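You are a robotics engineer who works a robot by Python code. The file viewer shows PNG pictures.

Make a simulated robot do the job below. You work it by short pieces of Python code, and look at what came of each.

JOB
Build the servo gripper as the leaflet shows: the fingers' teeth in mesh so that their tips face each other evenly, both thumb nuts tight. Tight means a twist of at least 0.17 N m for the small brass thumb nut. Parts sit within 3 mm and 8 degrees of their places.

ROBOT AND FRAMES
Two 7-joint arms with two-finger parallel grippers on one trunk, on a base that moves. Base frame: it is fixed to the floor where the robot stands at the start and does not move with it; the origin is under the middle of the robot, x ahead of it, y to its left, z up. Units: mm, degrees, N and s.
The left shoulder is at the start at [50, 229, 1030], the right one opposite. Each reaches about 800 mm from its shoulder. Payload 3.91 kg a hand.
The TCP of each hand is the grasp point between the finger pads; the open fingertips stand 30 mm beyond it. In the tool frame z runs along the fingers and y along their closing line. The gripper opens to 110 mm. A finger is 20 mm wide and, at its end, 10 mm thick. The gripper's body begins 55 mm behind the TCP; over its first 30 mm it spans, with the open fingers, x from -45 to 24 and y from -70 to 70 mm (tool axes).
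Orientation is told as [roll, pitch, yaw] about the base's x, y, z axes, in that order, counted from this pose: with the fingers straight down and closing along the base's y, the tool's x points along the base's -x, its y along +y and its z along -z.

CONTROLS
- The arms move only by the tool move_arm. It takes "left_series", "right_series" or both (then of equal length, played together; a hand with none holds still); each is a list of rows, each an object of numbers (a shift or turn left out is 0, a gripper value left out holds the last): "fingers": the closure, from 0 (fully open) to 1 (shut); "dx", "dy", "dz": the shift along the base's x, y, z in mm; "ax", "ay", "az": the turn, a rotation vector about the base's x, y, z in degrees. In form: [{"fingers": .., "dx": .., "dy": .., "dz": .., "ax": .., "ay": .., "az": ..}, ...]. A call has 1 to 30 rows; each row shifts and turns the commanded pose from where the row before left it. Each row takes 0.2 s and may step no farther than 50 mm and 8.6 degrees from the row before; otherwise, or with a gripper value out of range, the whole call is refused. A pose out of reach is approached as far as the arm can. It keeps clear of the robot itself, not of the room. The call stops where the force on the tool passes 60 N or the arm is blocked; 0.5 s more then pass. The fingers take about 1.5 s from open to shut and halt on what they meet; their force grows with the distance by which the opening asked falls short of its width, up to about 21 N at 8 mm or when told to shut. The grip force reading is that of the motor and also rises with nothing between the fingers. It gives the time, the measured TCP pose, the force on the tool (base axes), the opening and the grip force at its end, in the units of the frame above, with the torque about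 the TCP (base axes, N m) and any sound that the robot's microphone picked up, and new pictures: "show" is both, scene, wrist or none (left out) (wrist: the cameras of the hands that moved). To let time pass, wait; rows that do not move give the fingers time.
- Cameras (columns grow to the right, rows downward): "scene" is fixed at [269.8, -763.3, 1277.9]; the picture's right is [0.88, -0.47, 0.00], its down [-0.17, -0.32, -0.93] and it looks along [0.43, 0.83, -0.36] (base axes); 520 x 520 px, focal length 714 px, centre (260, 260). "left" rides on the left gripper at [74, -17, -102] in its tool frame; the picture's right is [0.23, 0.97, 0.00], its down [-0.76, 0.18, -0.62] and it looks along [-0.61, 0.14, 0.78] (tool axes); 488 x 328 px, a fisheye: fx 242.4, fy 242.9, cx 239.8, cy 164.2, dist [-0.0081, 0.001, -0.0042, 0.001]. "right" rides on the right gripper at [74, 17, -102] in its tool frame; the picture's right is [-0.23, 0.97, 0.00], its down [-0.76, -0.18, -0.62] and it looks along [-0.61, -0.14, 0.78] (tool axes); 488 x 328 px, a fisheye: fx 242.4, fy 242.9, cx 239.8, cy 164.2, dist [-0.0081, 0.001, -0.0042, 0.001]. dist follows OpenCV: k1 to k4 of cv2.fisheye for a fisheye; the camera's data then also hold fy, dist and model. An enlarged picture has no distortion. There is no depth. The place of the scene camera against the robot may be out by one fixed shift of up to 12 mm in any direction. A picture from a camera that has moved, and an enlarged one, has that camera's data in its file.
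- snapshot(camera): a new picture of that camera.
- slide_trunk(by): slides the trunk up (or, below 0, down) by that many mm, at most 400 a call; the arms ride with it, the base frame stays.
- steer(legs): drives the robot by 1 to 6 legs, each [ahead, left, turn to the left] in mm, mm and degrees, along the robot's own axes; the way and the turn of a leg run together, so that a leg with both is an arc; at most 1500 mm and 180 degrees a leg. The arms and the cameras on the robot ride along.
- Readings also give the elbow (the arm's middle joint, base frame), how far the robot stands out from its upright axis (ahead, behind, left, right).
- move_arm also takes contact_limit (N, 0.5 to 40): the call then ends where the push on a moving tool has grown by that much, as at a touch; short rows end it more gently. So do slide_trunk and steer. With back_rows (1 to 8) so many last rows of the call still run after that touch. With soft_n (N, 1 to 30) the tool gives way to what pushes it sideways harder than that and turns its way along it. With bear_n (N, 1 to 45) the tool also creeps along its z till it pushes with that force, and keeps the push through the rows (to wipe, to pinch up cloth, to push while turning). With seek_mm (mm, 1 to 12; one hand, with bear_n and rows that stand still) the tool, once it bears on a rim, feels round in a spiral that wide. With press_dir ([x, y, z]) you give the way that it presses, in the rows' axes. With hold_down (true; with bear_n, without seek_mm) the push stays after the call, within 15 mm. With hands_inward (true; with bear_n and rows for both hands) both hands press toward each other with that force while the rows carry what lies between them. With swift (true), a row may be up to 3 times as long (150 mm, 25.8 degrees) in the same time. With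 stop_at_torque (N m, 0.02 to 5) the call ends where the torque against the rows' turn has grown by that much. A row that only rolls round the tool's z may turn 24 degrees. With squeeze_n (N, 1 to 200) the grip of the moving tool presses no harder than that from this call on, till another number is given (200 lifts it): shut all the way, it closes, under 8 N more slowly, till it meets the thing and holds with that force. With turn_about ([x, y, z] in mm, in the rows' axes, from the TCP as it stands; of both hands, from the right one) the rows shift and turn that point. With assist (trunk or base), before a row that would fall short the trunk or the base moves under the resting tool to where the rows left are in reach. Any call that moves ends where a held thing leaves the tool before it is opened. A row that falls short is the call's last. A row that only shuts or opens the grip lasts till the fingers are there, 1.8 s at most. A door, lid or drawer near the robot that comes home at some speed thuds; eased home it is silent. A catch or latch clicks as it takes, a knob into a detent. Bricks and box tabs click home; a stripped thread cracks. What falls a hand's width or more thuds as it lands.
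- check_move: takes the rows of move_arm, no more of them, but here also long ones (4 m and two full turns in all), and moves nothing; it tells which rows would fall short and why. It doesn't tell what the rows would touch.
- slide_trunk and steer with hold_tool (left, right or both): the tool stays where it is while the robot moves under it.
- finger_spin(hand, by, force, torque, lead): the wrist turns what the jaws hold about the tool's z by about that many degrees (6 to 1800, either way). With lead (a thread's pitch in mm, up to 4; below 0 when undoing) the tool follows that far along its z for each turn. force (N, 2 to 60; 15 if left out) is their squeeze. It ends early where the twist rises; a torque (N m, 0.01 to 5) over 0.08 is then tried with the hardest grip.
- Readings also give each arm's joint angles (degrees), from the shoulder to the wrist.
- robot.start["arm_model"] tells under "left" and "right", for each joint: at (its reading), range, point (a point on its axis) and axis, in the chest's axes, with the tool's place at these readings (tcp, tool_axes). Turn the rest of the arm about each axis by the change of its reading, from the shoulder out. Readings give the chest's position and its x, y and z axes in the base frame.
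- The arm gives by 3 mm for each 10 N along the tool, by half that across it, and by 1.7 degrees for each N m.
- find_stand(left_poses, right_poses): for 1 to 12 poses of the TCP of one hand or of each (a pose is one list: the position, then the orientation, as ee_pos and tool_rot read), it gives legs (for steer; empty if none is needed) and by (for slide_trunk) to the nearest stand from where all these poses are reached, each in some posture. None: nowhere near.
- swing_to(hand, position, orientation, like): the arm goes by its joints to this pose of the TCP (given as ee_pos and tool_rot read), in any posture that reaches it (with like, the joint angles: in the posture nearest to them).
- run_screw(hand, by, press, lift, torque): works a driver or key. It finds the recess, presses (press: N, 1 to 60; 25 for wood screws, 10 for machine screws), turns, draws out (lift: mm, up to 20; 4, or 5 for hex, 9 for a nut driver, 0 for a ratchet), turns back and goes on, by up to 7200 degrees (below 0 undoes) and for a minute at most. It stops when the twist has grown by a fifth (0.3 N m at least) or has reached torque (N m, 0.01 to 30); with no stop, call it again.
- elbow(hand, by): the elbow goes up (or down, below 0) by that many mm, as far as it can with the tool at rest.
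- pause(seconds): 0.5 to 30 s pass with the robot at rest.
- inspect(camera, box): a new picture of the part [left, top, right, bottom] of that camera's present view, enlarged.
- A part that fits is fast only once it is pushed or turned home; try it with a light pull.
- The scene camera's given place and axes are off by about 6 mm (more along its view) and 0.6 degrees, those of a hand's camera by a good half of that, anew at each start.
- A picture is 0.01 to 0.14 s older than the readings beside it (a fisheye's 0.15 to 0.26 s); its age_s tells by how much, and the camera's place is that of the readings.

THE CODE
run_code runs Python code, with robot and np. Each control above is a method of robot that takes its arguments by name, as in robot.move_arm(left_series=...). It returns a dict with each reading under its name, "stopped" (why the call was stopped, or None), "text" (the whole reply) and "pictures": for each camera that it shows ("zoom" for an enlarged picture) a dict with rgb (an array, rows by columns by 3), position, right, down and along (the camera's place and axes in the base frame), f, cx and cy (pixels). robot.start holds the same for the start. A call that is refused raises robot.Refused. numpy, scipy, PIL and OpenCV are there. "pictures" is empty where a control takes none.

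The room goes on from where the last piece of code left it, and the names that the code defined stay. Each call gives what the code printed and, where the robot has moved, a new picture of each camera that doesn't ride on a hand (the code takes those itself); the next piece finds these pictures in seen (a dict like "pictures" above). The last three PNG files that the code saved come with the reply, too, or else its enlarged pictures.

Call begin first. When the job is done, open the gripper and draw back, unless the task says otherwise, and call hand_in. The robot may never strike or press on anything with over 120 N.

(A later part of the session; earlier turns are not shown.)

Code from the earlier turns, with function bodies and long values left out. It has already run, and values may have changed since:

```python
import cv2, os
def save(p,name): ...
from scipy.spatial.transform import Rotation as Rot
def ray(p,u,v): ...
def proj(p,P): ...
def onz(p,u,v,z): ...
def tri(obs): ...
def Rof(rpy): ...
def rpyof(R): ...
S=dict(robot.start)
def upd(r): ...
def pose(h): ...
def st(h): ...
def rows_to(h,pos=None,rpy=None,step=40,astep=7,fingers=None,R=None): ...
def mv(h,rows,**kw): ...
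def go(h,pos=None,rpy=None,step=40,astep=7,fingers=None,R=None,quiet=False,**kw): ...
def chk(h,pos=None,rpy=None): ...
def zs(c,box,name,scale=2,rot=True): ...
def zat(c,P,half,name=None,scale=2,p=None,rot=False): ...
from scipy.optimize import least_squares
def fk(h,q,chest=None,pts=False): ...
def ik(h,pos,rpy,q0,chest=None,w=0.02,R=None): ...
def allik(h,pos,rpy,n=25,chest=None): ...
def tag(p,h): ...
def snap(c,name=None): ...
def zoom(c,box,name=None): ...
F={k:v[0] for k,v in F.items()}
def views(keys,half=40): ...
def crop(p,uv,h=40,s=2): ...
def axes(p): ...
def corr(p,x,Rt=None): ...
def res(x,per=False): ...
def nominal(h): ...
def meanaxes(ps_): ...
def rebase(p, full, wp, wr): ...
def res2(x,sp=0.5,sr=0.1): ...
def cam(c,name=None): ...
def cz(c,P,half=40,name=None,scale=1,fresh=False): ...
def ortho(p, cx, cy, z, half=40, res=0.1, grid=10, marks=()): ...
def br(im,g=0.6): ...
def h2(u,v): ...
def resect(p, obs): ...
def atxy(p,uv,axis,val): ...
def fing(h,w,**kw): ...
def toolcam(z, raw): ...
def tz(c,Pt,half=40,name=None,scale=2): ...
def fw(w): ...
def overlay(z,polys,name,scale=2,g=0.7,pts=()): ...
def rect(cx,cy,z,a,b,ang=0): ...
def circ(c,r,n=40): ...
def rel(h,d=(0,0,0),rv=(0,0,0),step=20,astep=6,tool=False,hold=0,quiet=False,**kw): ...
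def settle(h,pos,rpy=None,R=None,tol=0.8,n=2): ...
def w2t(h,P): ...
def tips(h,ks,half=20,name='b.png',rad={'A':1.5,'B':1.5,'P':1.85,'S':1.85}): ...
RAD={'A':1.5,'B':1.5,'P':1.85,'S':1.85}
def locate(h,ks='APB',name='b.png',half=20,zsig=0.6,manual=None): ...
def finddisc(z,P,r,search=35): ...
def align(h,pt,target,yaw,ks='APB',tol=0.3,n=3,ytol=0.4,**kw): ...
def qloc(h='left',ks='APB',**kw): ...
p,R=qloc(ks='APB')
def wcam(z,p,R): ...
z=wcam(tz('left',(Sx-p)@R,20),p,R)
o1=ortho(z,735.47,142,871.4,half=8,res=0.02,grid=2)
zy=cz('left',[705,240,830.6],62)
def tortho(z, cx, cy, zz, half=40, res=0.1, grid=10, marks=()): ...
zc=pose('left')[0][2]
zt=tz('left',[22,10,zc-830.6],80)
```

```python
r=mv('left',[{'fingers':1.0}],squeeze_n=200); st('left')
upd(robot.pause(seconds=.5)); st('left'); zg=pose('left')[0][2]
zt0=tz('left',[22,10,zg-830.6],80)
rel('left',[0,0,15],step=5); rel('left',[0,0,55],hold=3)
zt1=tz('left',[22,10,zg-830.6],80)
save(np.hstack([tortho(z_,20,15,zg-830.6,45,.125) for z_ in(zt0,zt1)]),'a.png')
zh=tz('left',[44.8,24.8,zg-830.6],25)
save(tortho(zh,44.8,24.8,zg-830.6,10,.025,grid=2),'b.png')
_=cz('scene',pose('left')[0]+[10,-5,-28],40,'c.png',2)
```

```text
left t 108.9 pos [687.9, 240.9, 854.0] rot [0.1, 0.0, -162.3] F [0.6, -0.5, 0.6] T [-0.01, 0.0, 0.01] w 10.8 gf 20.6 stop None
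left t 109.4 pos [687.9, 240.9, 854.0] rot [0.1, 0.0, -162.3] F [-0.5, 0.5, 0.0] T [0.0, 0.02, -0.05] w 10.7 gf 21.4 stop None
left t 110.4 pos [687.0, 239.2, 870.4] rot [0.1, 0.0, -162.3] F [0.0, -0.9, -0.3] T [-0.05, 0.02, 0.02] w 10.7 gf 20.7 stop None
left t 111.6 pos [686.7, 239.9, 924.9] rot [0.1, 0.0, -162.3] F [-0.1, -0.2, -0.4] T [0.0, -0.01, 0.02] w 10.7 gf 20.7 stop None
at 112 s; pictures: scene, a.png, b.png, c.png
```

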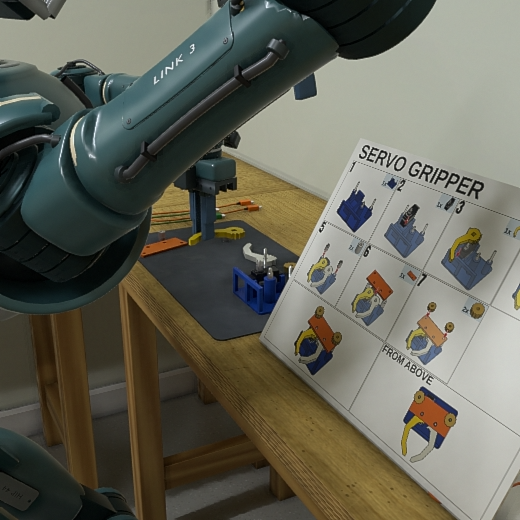

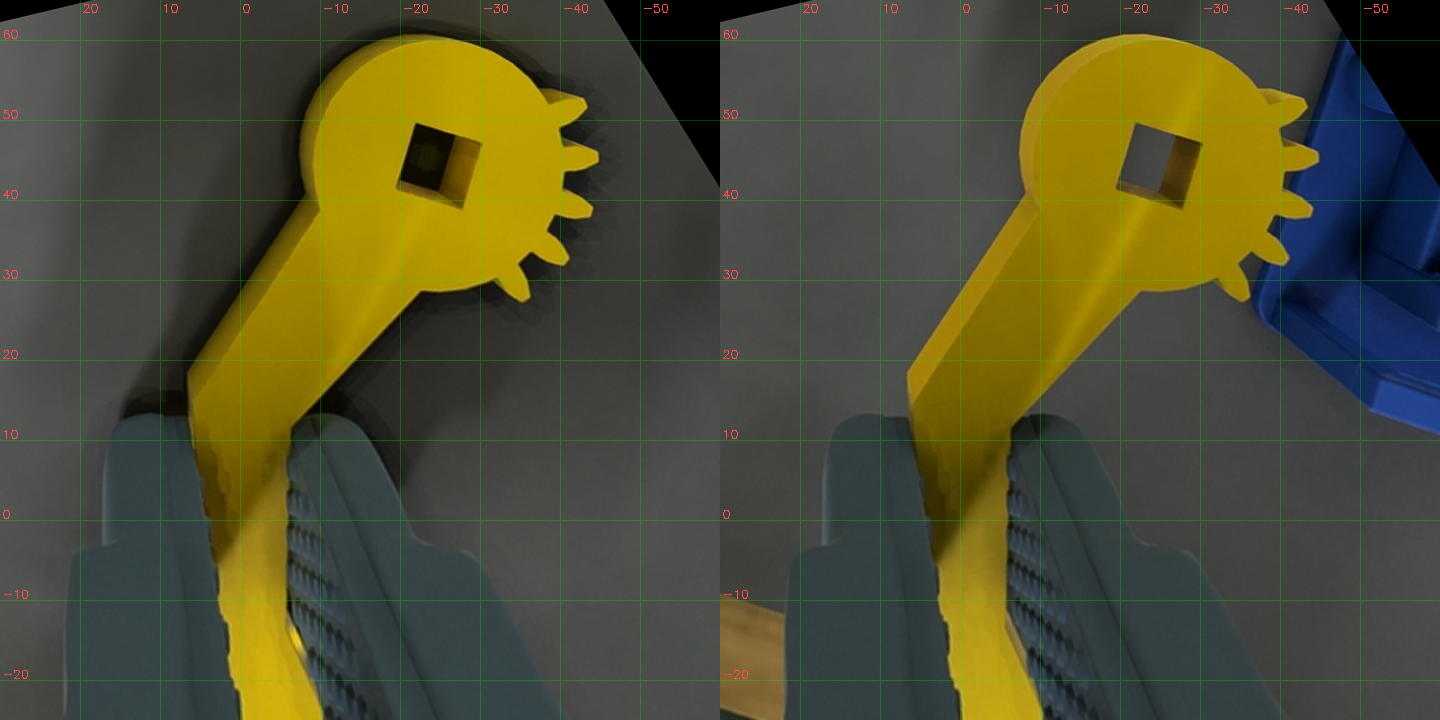

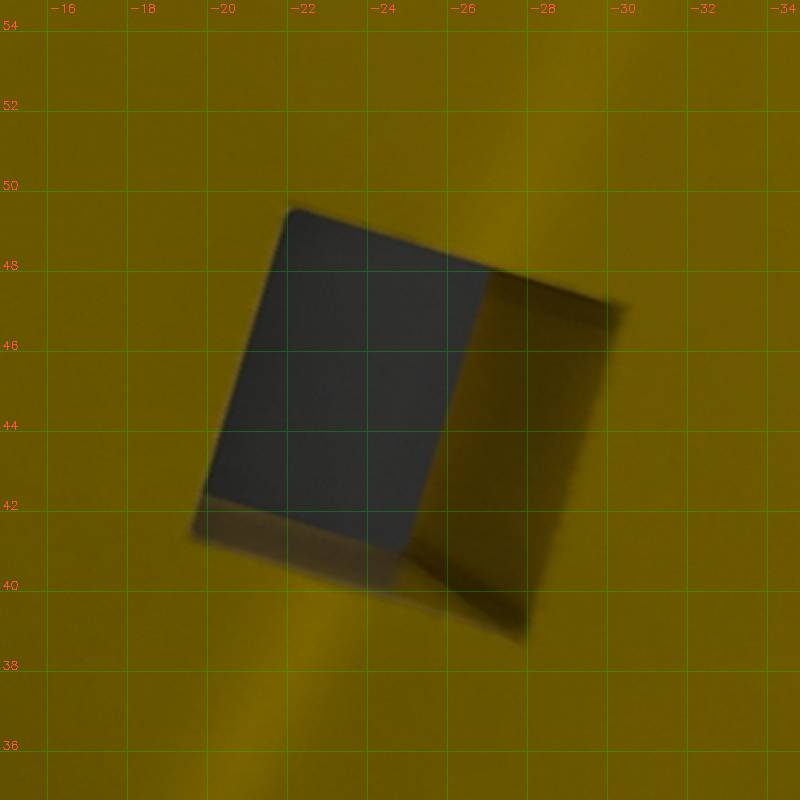

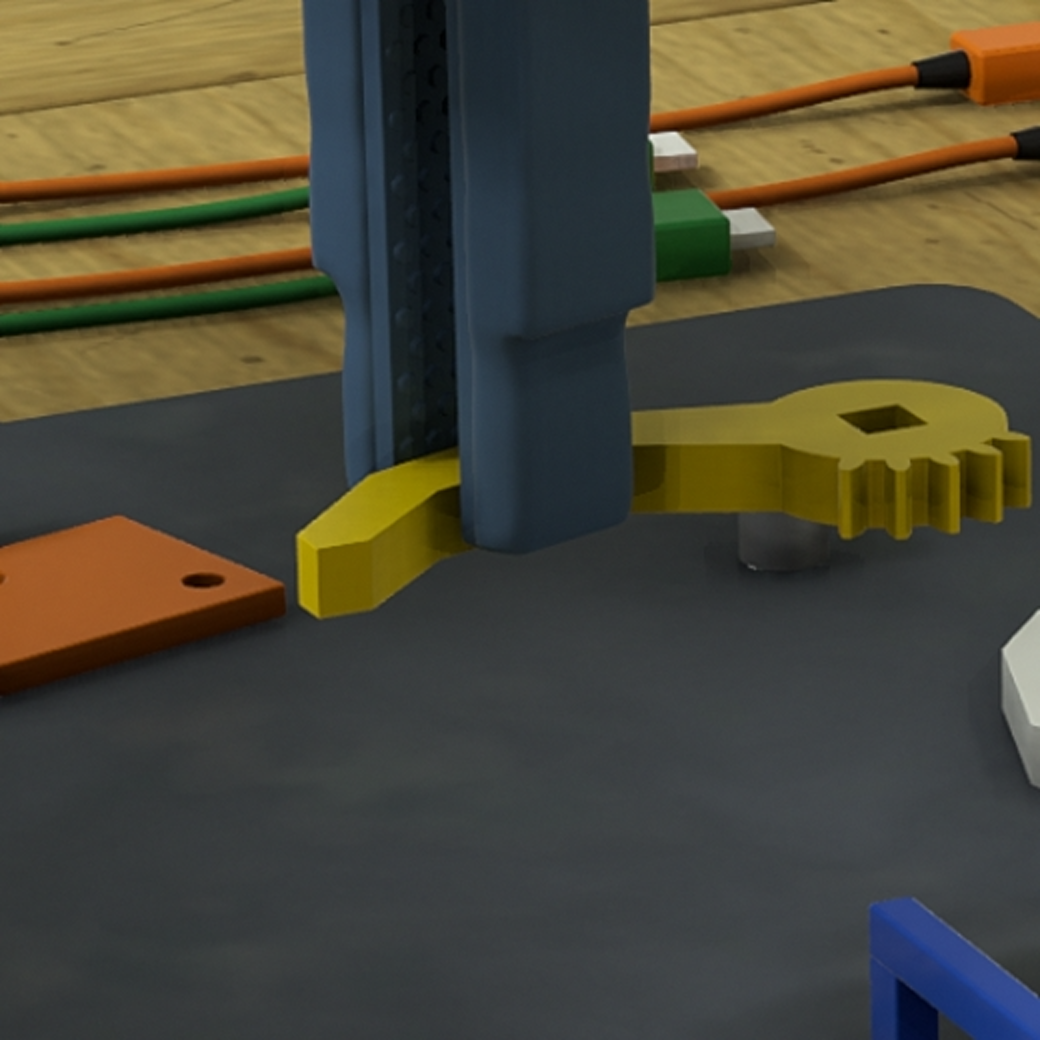

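```python
HY=np.array([44.3,24.8,30.8])
OFF=np.array([1.2,0.7,0])
Rt=Rof([0,0,195.85-0.35]); tgt=np.array([735.47,142,893])+OFF-Rt@HY
go('left',[tgt[0],tgt[1],926],R=Rt,step=20)
rel('left',[0,0,-8],step=4,hold=3)
cam('left','a.png')
p,R=locate('left','PB'); print(p+R@HY)
```

```text
left t 113.1 pos [688.0, 156.7, 924.7] rot [0.2, -0.3, -164.3] F [-0.2, 0.5, 0.0] T [-0.02, -0.02, -0.01] w 10.7 gf 20.8 stop None
left t 114.1 pos [687.4, 155.3, 915.9] rot [0.3, -0.3, -164.3] F [-0.1, 0.0, -0.2] T [-0.01, 0.0, 0.0] w 10.7 gf 21.1 stop None
located [685.87 154.91 915.36] [   0.23   -0.36 -164.2 ] d [-1.53 -0.39 -0.54] res px [ 1.   0.6 -1.1 -0.7]
[735.09 142.94 884.39]
at 114 s; pictures: scene, a.png, b.png
```

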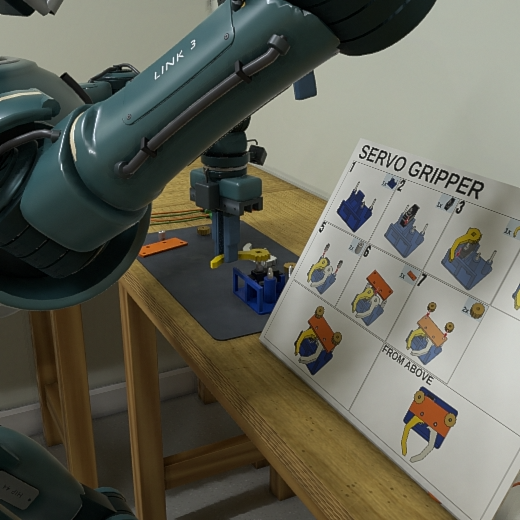

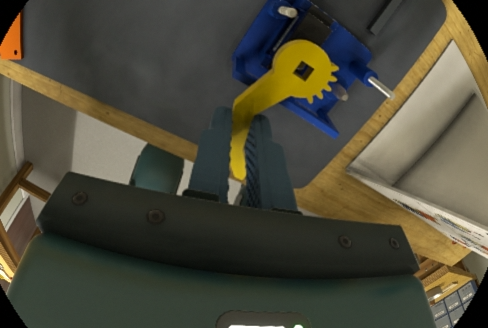

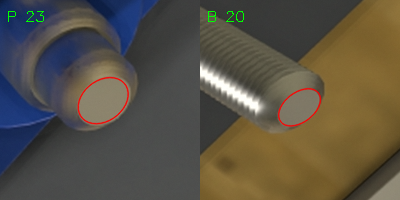

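```python
def locate(h,ks='APB',name='b.png',half=20,zsig=0.6,tilt=.15):
    p0,Rm=pose(h); p0=p0-OFF; obs=[]; ims=[]
    for k in ks:
        Pt=(F[k]-p0)@Rm; z=tz(h,Pt,half)
        uv,sc,el=finddisc(wcam(z,p0,Rm),F[k],RAD[k])
        if sc>10: obs.append((z,F[k],uv))
        im=z['rgb'].copy(); cv2.polylines(im,[np.round(el*16).astype(np.int32)],True,(255,0,0),1,cv2.LINE_AA,4)
        im=crop({'rgb':im},uv,100,1)[0].copy(); cv2.putText(im,'%s %.0f'%(k,sc),(5,15),0,.5,(0,255,0),1); ims.append(im)
    def f(x):
        R=Rot.from_rotvec(np.radians(x[3:])).as_matrix()@Rm
        return np.r_[np.concatenate([proj(z,(P-p0-x[:3])@R)[0]-uv for z,P,uv in obs])/1.5,x[:2]/1.5,x[2]/zsig,x[3:5]/tilt,x[5]/.6]
    s=least_squares(f,np.zeros(6)); R=Rot.from_rotvec(np.radians(s.x[3:])).as_matrix()@Rm
    if name: save(np.hstack(ims),name)
    print('located',p0+s.x[:3],rpyof(R),'d',s.x[:3],'res px',(s.fun[:2*len(obs)]*1.5).round(1))
    return p0+s.x[:3],R
rel('left',[0.3,-0.7,-2.5],[-0.2,0.3,0],step=1,hold=2)
p,R=locate('left','APB'); c=p+R@HY; print(c)
if np.abs(c[:2]-F['S'][:2]).max()<1.0:
    rel('left',[0,0,873.8-c[2]],step=1,contact_limit=2.5,hold=2)
    p,R=locate('left','APB'); c=p+R@HY; print(c)
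zh=tz('left',[44.3,24.8,22.8],25)
save(tortho(zh,44.3,24.8,22.8,10,.025,grid=2),'a.png')
_=cz('scene',[735,141,872],22,'c.png',2)
```

```text
left t 115.2 pos [687.6, 156.4, 914.6] rot [0.3, -0.3, -164.3] F [0.9, -0.6, -0.2] T [-0.04, -0.01, 0.0] w 10.7 gf 21.5 stop None
located [685.43 154.83 914.24] [   0.28   -0.32 -163.94] d [-0.97 -0.87 -0.36] res px [-0.4  0.1  1.5 -0.4 -1.   0.3]
[734.74 143.06 883.31]
at 115 s; pictures: scene, b.png, a.png, c.png
```

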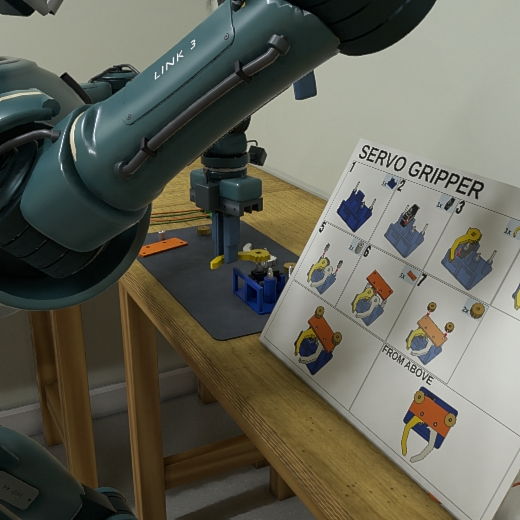

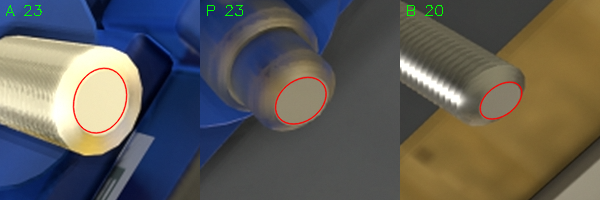

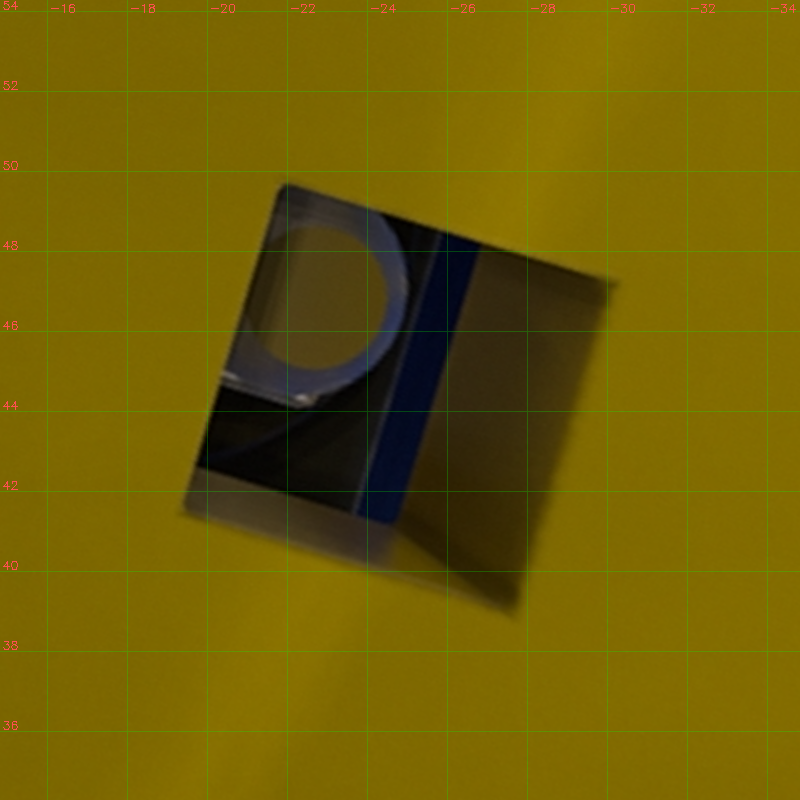

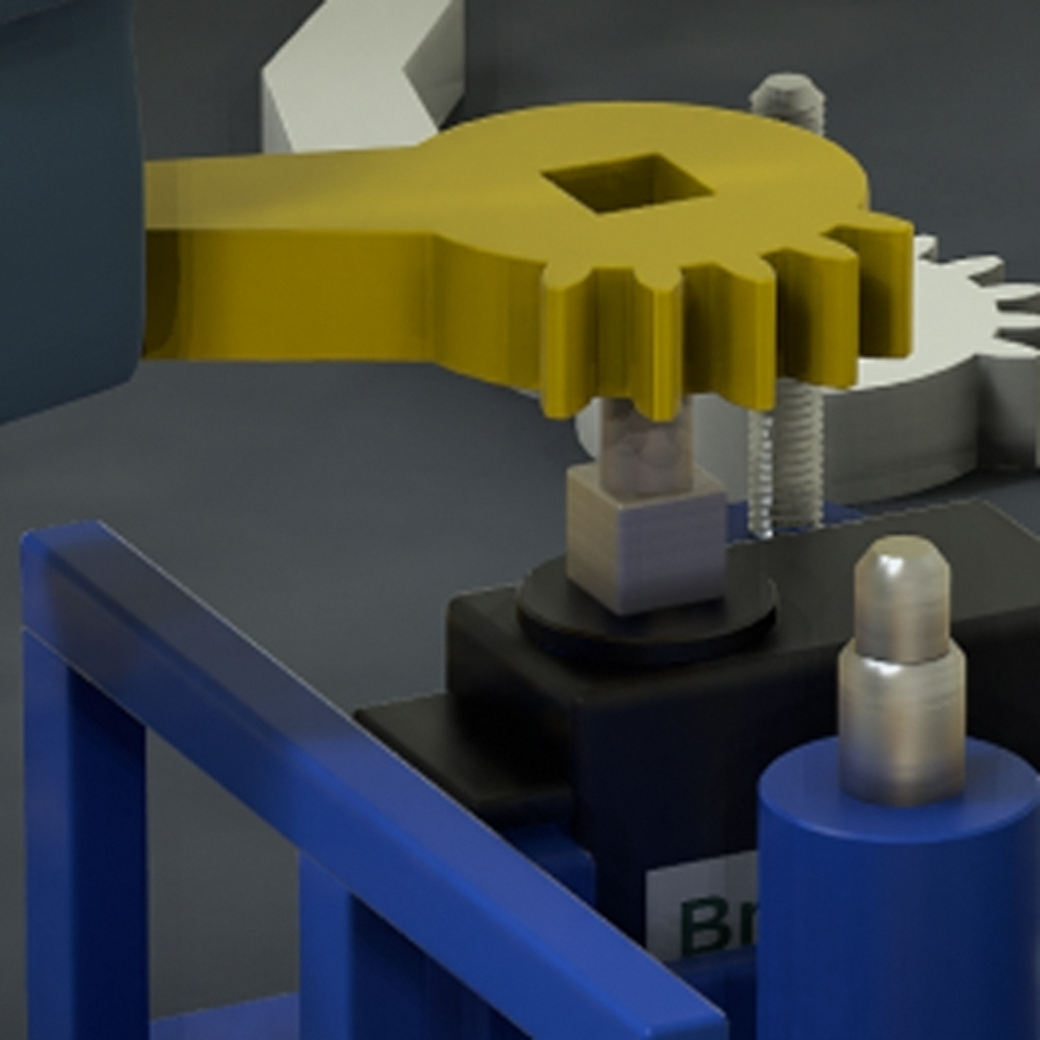

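```python
def servo(h,pt,target,yaw=None,ks='APB',tol=0.35,n=10,gain=.6,ytol=.6,ztol=1.0,cl=None,**kw):
    pt=np.array(pt,float); kw2={} if cl is None else dict(contact_limit=cl)
    for i in range(n+1):
        p,R=qloc(h,ks,**kw); c=p+R@pt; d=np.array(target)-c
        dy=0 if yaw is None else (yaw-rpyof(R)[2]+180)%360-180
        print('  err',d,round(dy,2),'F',S[h+'_contact_force'])
        if (np.hypot(*d[:2])<tol and abs(d[2])<ztol and abs(dy)<ytol) or i==n: break
        if abs(dy)<ytol*.8: dy=0
        d=d*gain; dy*=gain
        d=d-(Rot.from_euler('z',dy,degrees=True).as_matrix()-np.eye(3))@(R@pt)
        r=rel(h,d,[0,0,dy],step=3,hold=3,quiet=True,**kw2)
        if r['stopped']: print(r['stopped']); break
    return p,R
p,R=servo('left',HY,[735.47,142,882.5],tol=.5)
c=p+R@HY
if np.hypot(*(c[:2]-F['S'][:2]))<0.9:
    rel('left',[0,0,873.8-c[2]],step=1,contact_limit=2.5,hold=2)
    p,R=locate('left','APB'); c=p+R@HY; print(c)
zh=tz('left',[44.3,24.8,22.8],25)
save(tortho(zh,44.3,24.8,22.8,10,.025,grid=2),'a.png')
_=cz('scene',[735,141,872],22,'c.png',2)
```

```text
err [ 0.76 -1.07 -0.82] 0 F [0.9, -0.6, -0.2]
  err [0.33 0.37 0.2 ] 0 F [0.4, 0.5, 0.2]
left t 118.5 pos [688.0, 153.8, 905.1] rot [0.3, -0.3, -164.3] F [0.4, 0.3, 0.0] T [-0.03, -0.01, 0.01] w 10.7 gf 20.7 stop None
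located [685.5  152.56 904.39] [   0.23   -0.34 -163.88] d [-1.3  -0.54 -0.71] res px [-0.2  0.1  1.4 -0.1 -1.2 -0.1]
[734.8  140.86 873.43]
at 119 s; pictures: scene, b.png, a.png, c.png
```

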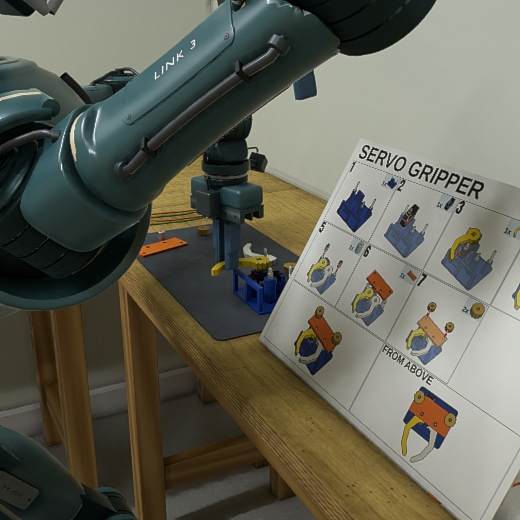

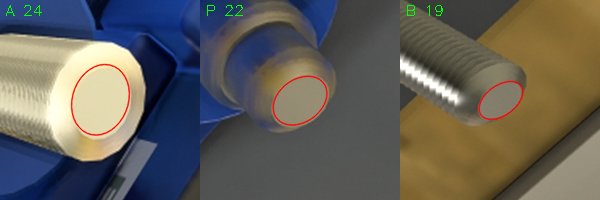

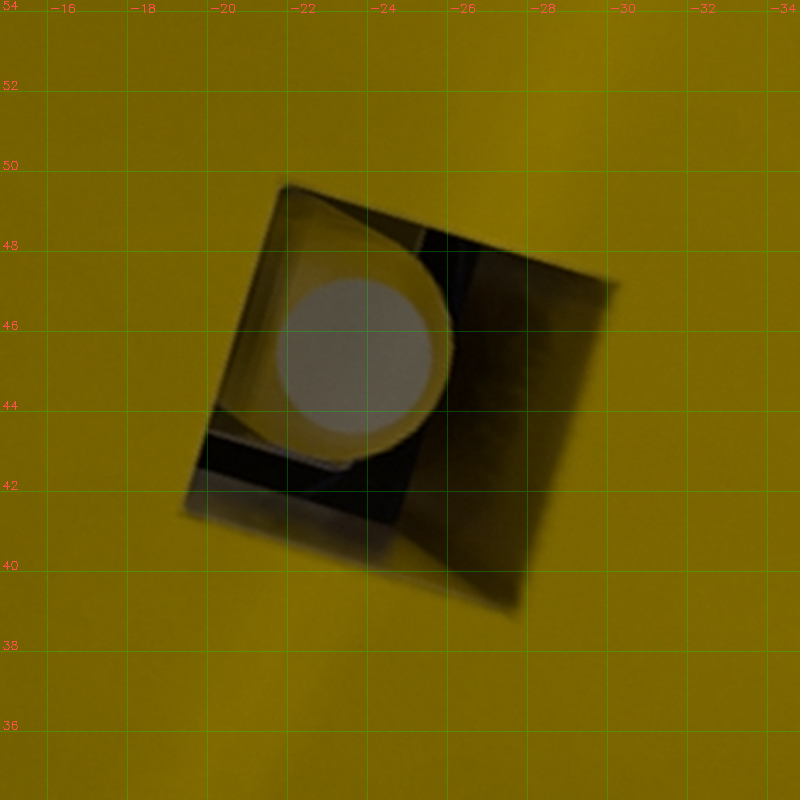

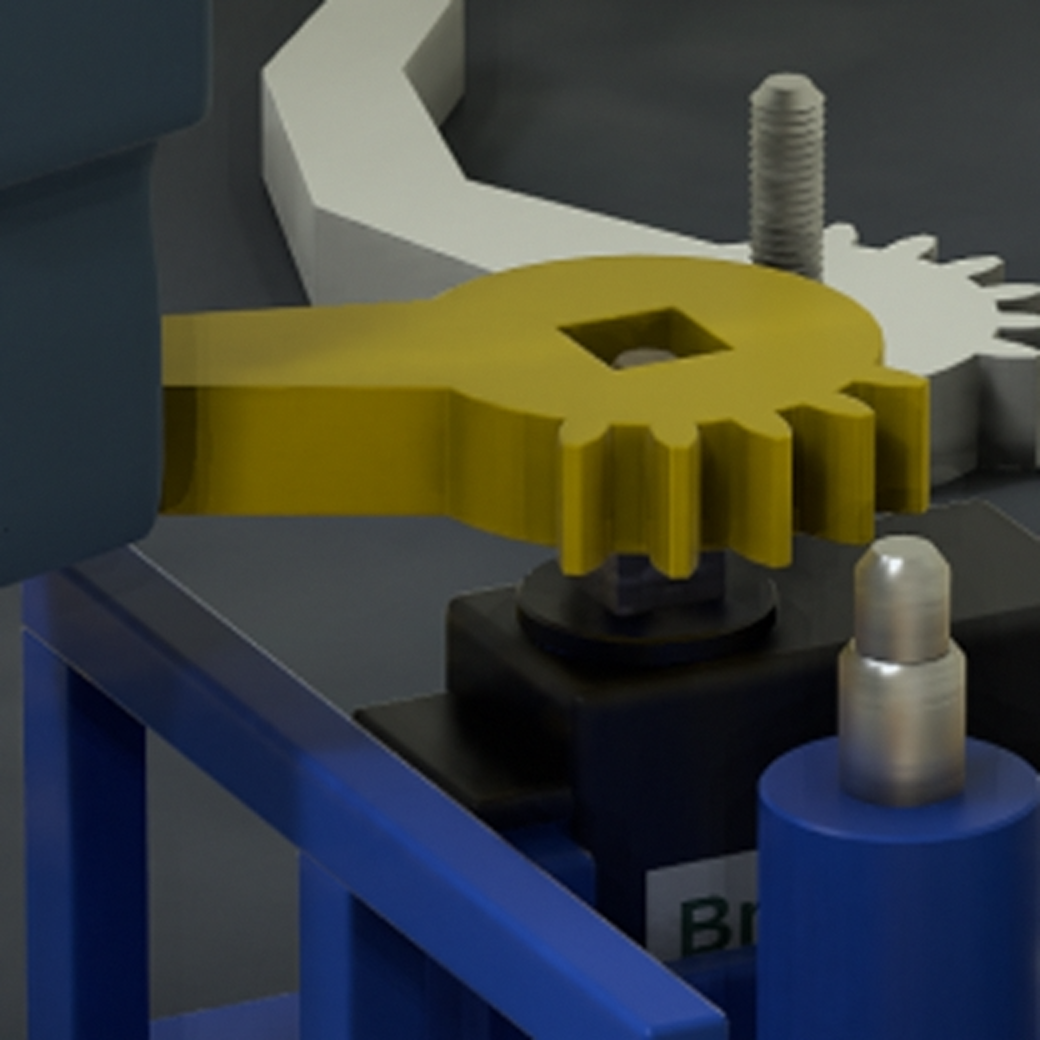

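```python
p,R=servo('left',HY,[735.42,141.9,873.2],tol=.3,ztol=.8,n=12)
c=p+R@HY
if np.hypot(*(c[:2]-[735.42,141.9]))<0.4:
    rel('left',[0,0,-5],step=1,contact_limit=2.5,hold=2)
    p,R=locate('left','APB'); c=p+R@HY; print(c)
zh=tz('left',[44.3,24.8,22.8],25)
save(tortho(zh,44.3,24.8,22.8,10,.025,grid=2),'a.png')
_=cz('scene',[735,141,872],22,'c.png',2)
```

```text
err [ 0.52  0.96 -0.31] 0 F [0.4, 0.3, 0.0]
  err [ 0.21  0.11 -0.23] 0 F [-0.2, -0.8, 0.1]
left t 121.0 pos [687.3, 154.6, 900.3] rot [0.3, -0.3, -164.3] F [-1.5, -0.1, 0.6] T [0.01, 0.0, -0.02] w 10.7 gf 21.2 stop None
located [686.42 154.18 899.51] [   0.23   -0.32 -163.95] d [ 0.32  0.28 -0.79] res px [ 0.   0.2  0.5 -0.6 -0.6  0.1]
[735.71 142.43 868.56]
at 121 s; pictures: scene, b.png, a.png, c.png
```

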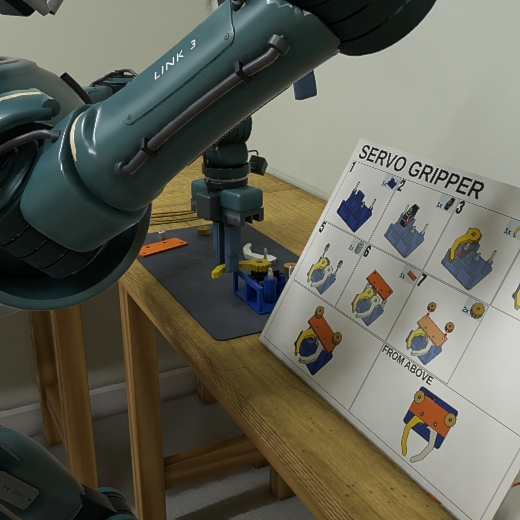

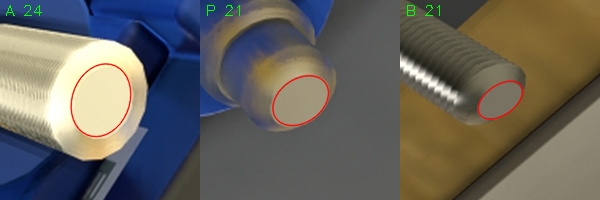

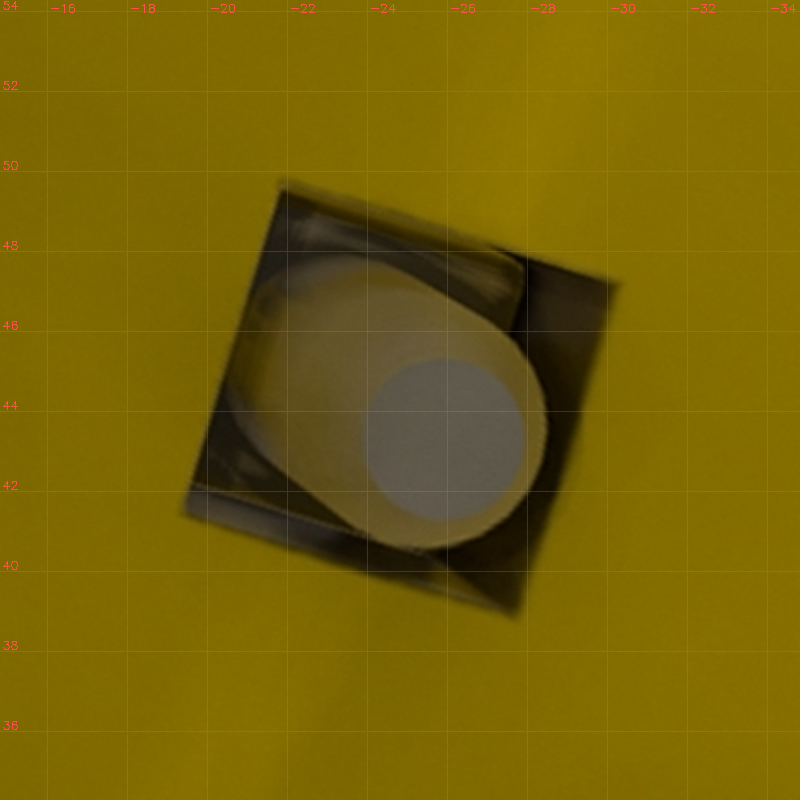

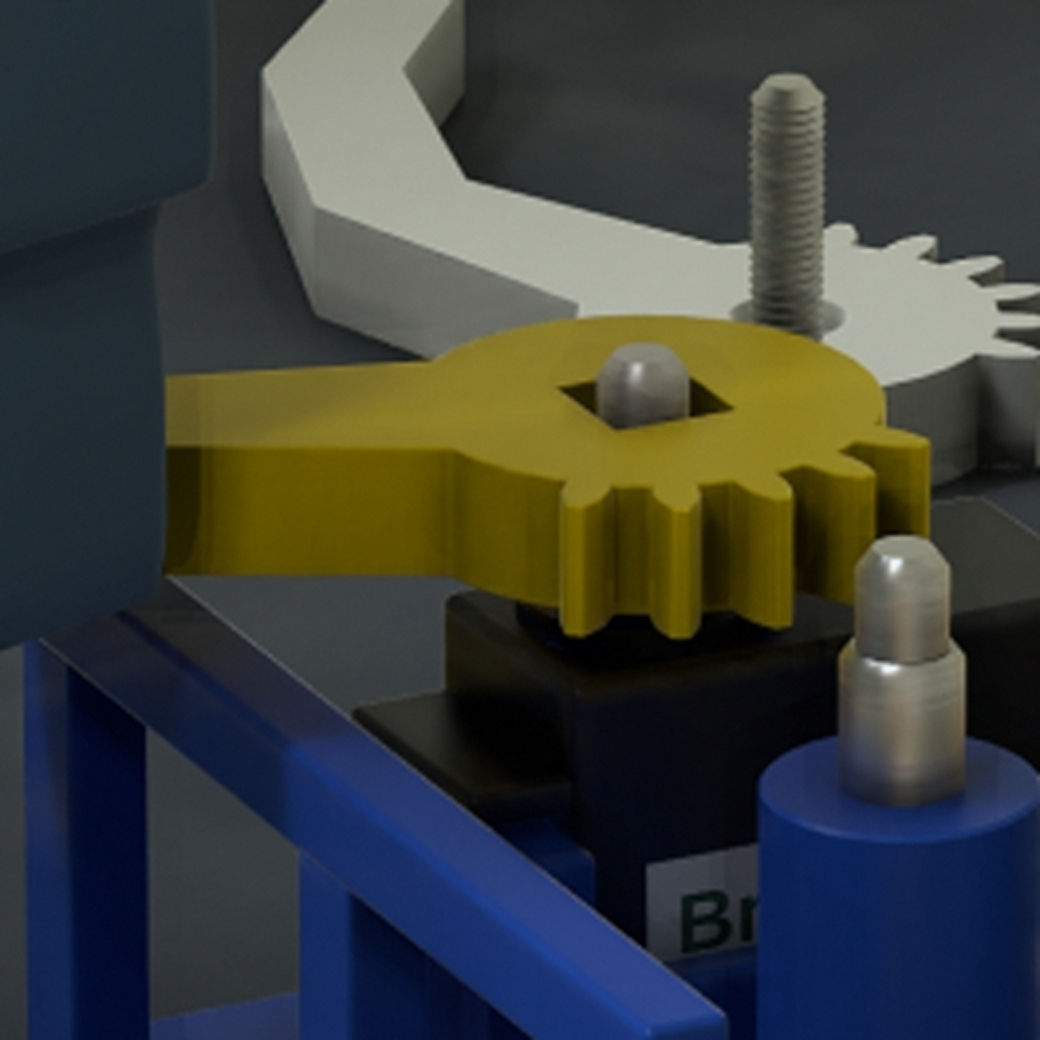

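```python
rel('left',[0,0,-8],step=1,contact_limit=3)
p,R=locate('left','APB'); c=p+R@HY; print(c)
zh=tz('left',[44.3,24.8,22.8],25)
save(tortho(zh,44.3,24.8,22.8,10,.025,grid=2),'a.png')
_=cz('scene',[725,141,868],26,'c.png',2)
```

```text
left t 123.2 pos [688.8, 155.5, 895.7] rot [0.3, -0.2, -164.3] F [-0.4, -0.4, 0.9] T [-0.04, -0.01, 0.01] w 10.7 gf 21.9 stop stopped in row 8 (left hand): the force on the tool changed by as much as was asked; the commanded pose now lies on the row's line, as far along as the tool got
located [686.02 154.05 895.77] [   0.31   -0.24 -163.84] d [-1.58 -0.75  0.07] res px [-0.6 -0.3  2.   0.7 -1.3 -0.2]
[735.39 142.36 864.91]
at 123 s; pictures: scene, b.png, a.png, c.png
```

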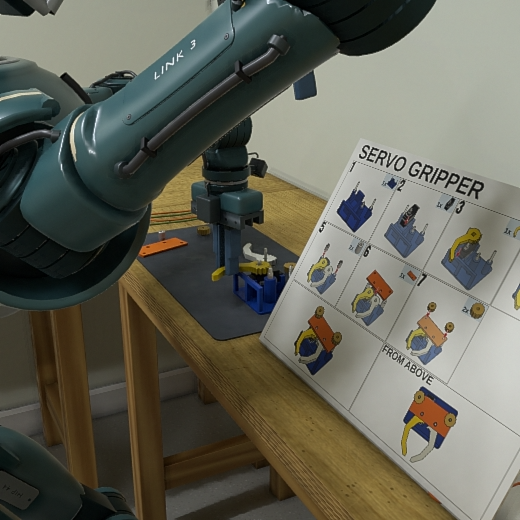

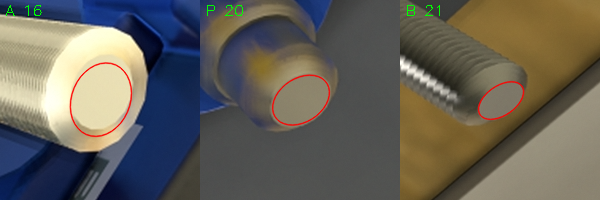

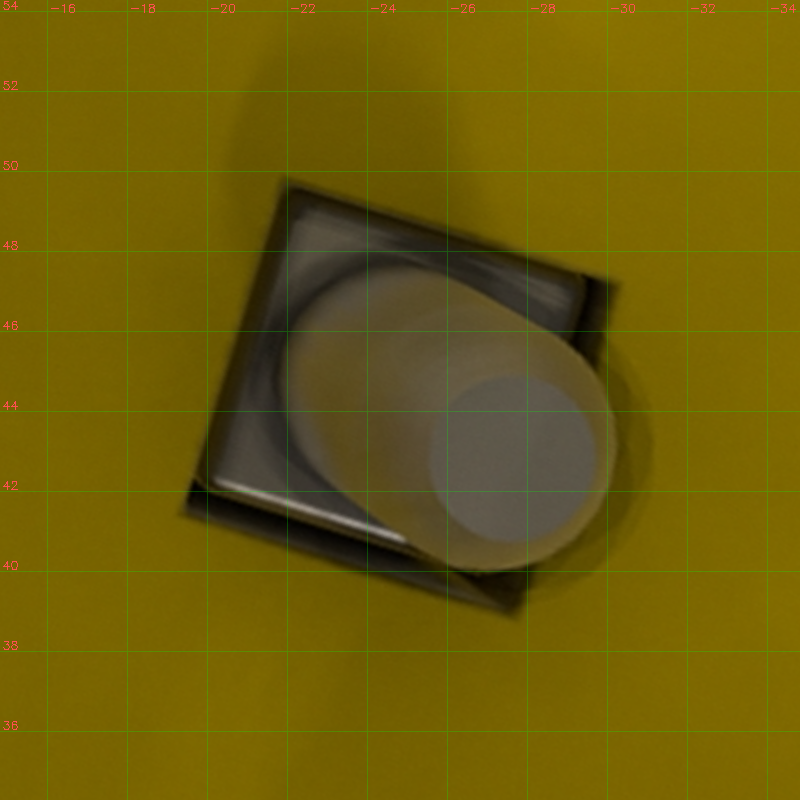

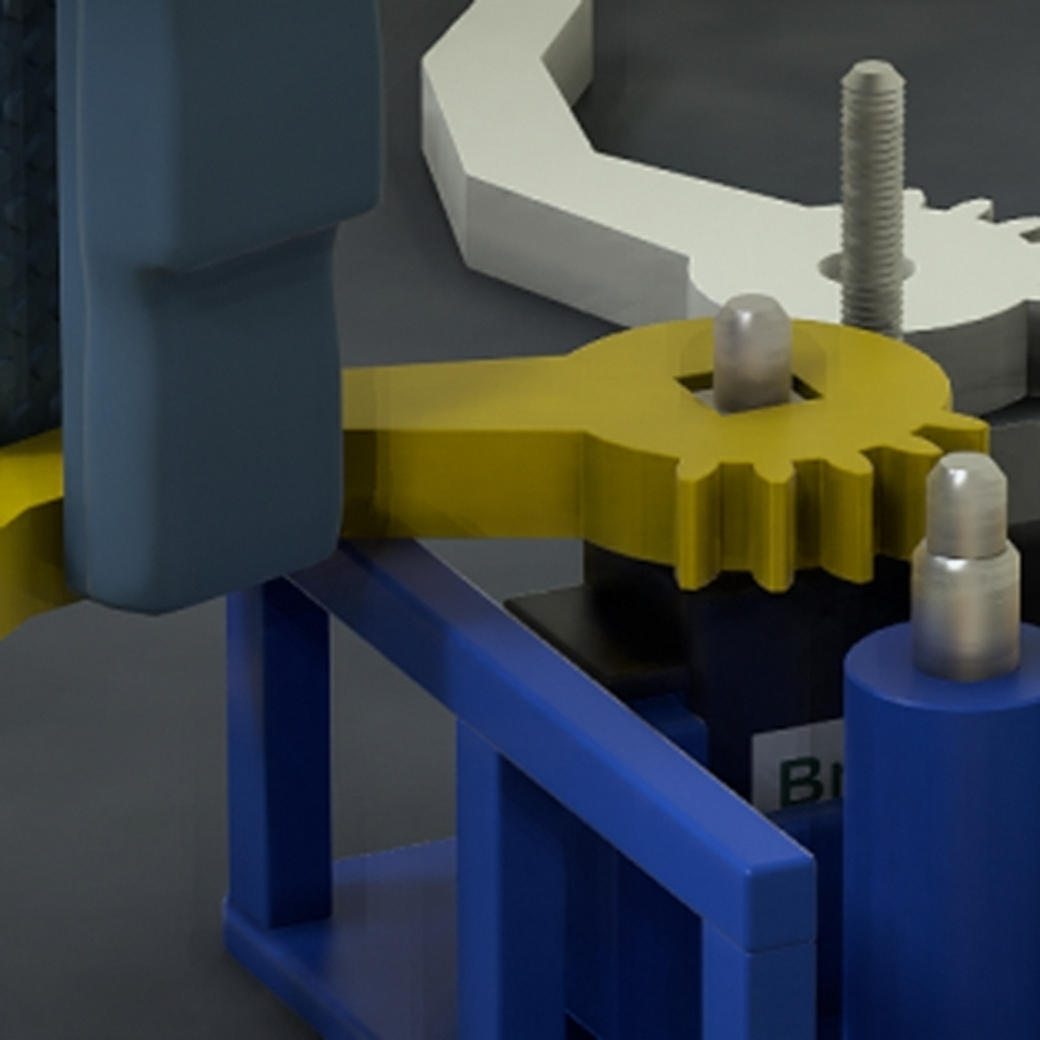

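```python
r=mv('left',[{'fingers':fw(19)}]); st('left')
rel('left',[0,0,14],step=3); rel('left',[0,0,25],step=10,hold=2)
_=cz('scene',[725,141,868],26,'c.png',2)
p,R=locate('left','APB',name=None)
z=wcam(tz('left',(np.array([715,135,872])-p)@R,75),p,R)
save(ortho(z,710,135,872,60,.125),'a.png')
go('left',[760,285,945],[0,0,180],fingers=0); upd(robot.pause(seconds=1.5))
zw=cz('left',[805,290,831.2],65)
save(ortho(zw,805,290,831.2,half=55,res=0.1),'b.png')
print(zw['position'])
```

```text
left t 123.7 pos [688.8, 155.6, 895.7] rot [0.3, -0.3, -164.3] F [-0.7, -0.1, -0.3] T [0.01, -0.01, -0.02] w 18.7 gf 0.1 stop None
left t 125.0 pos [688.8, 154.9, 910.2] rot [0.3, -0.2, -164.3] F [0.0, 0.1, -0.7] T [-0.01, -0.04, -0.05] w 18.7 gf 0.1 stop None
left t 126.1 pos [688.4, 155.8, 934.7] rot [0.3, -0.2, -164.3] F [0.3, -0.6, -0.6] T [0.02, 0.0, -0.04] w 18.7 gf 0.0 stop None
located [685.56 153.59 934.97] [   0.35   -0.23 -163.71] d [-1.64 -1.51  0.27] res px [-0.8 -0.2  2.2  0.5 -1.1  0.1]
left t 127.4 pos [760.6, 284.3, 945.6] rot [0.4, -0.4, -180.0] F [-0.3, -0.6, 0.6] T [0.0, 0.01, 0.0] w 107.0 gf 0.3 stop None
[ 831.77  300.32 1045.36]
at 129 s; pictures: scene, c.png, a.png, b.png
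```

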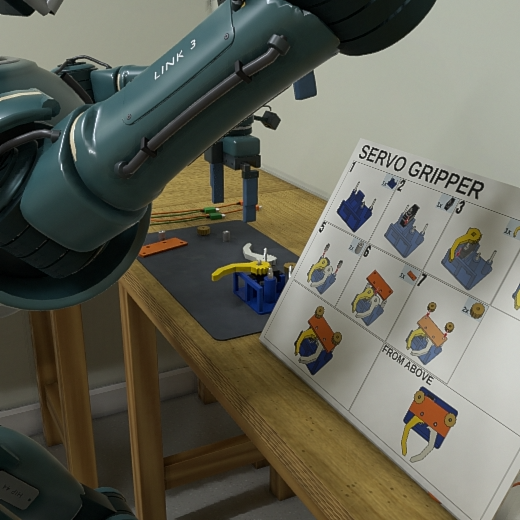

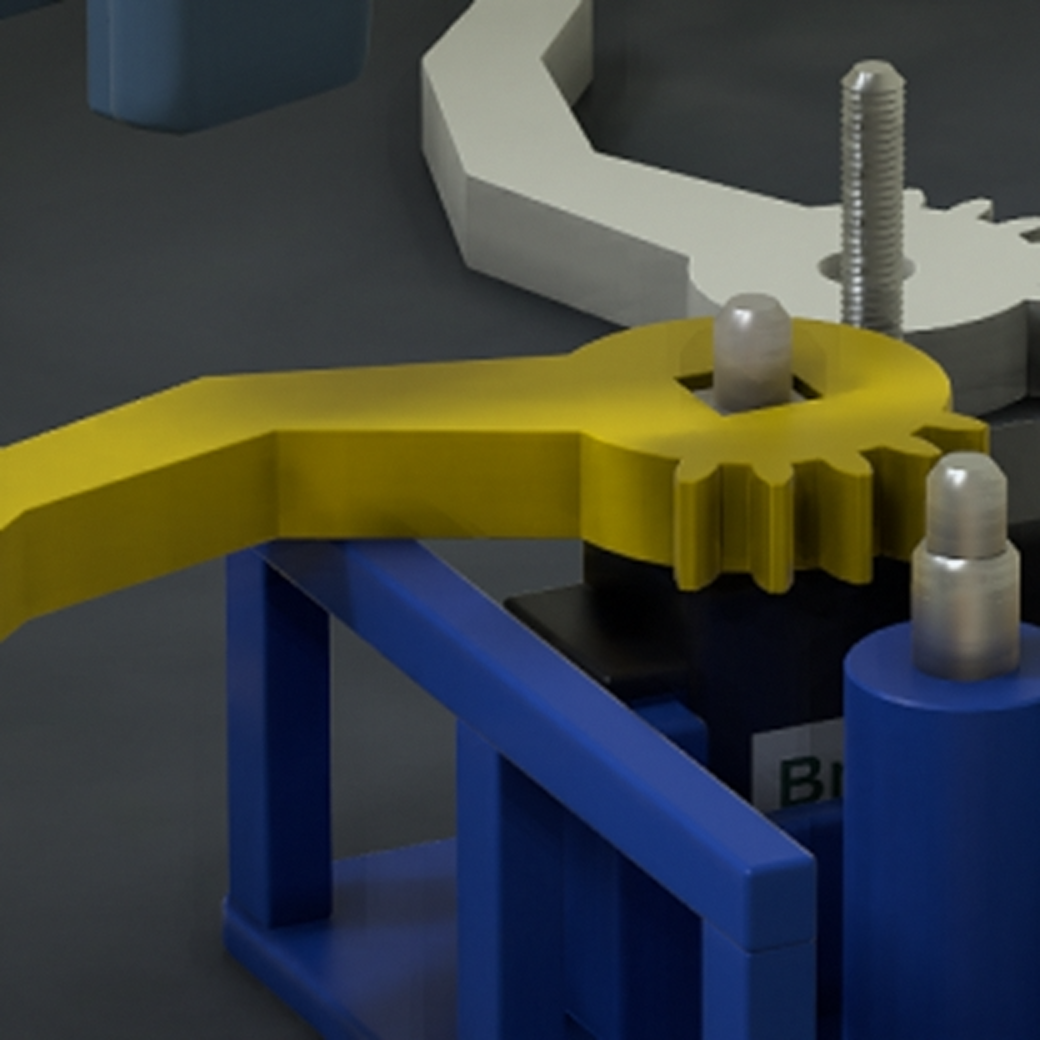

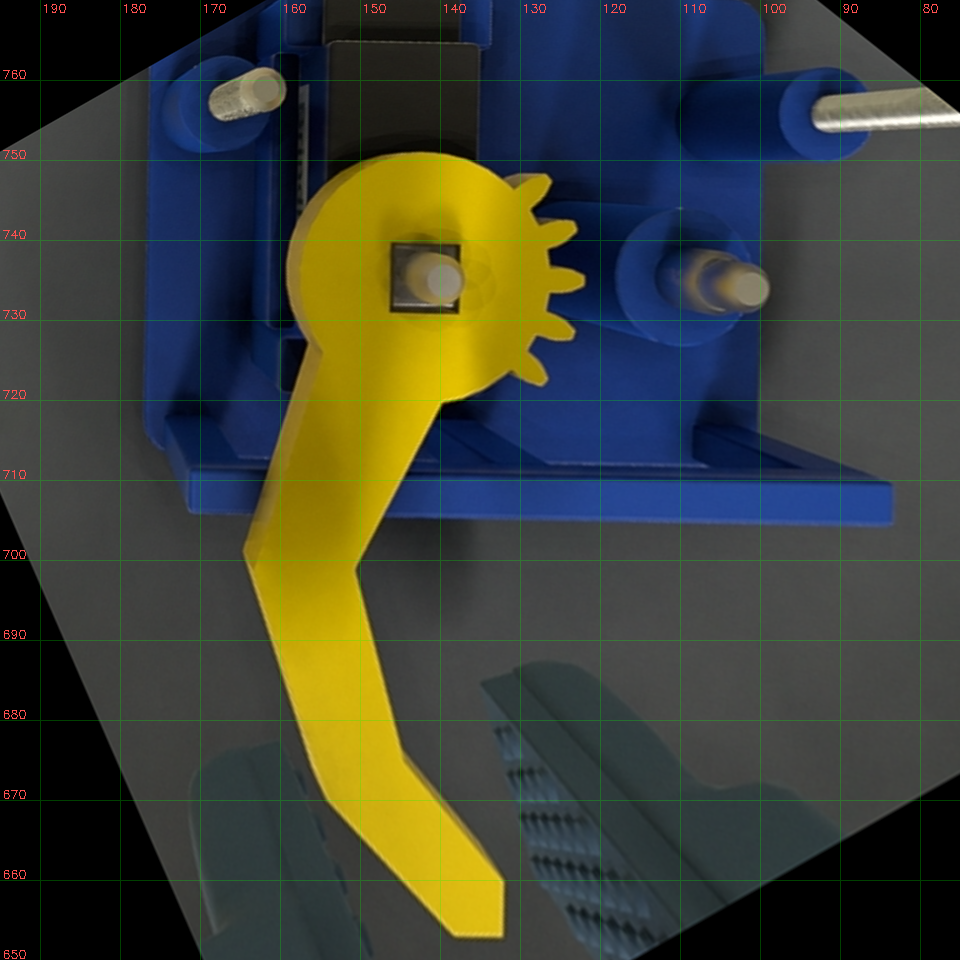

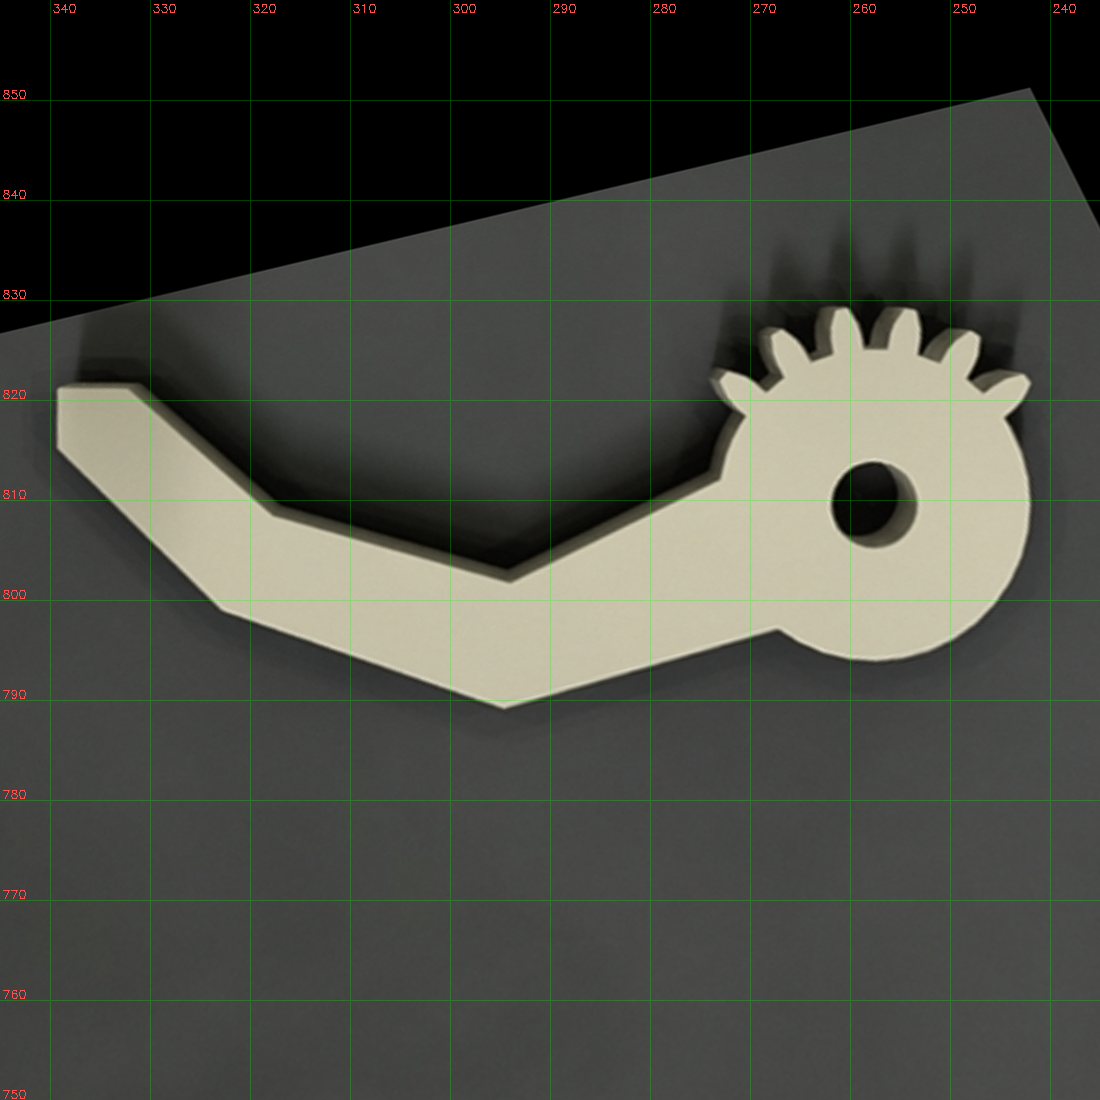

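```python
go('left',[799.6,307.4,900],[0,0,72.15],step=20)
mv('left',[{'fingers':fw(30)}])
settle('left',[799.6,307.4,866],[0,0,72.15]); upd(robot.pause(seconds=.7))
zc=pose('left')[0][2]
zt=tz('left',[22,-10,zc-831.2],80)
save(tortho(zt,15,-10,zc-831.2,50,.1),'a.png')
```

```text
left t 132.4 pos [801.1, 308.1, 897.8] rot [0.0, -0.2, 71.9] F [-0.4, -0.1, -0.2] T [-0.02, 0.05, 0.0] w 110.1 gf 0.1 stop None
left t 135.5 pos [801.5, 306.3, 865.5] rot [0.0, 0.1, 72.3] F [0.4, -0.5, 0.4] T [-0.02, 0.0, -0.03] w 29.9 gf 0.0 stop None
at 136 s; pictures: scene, a.png
```

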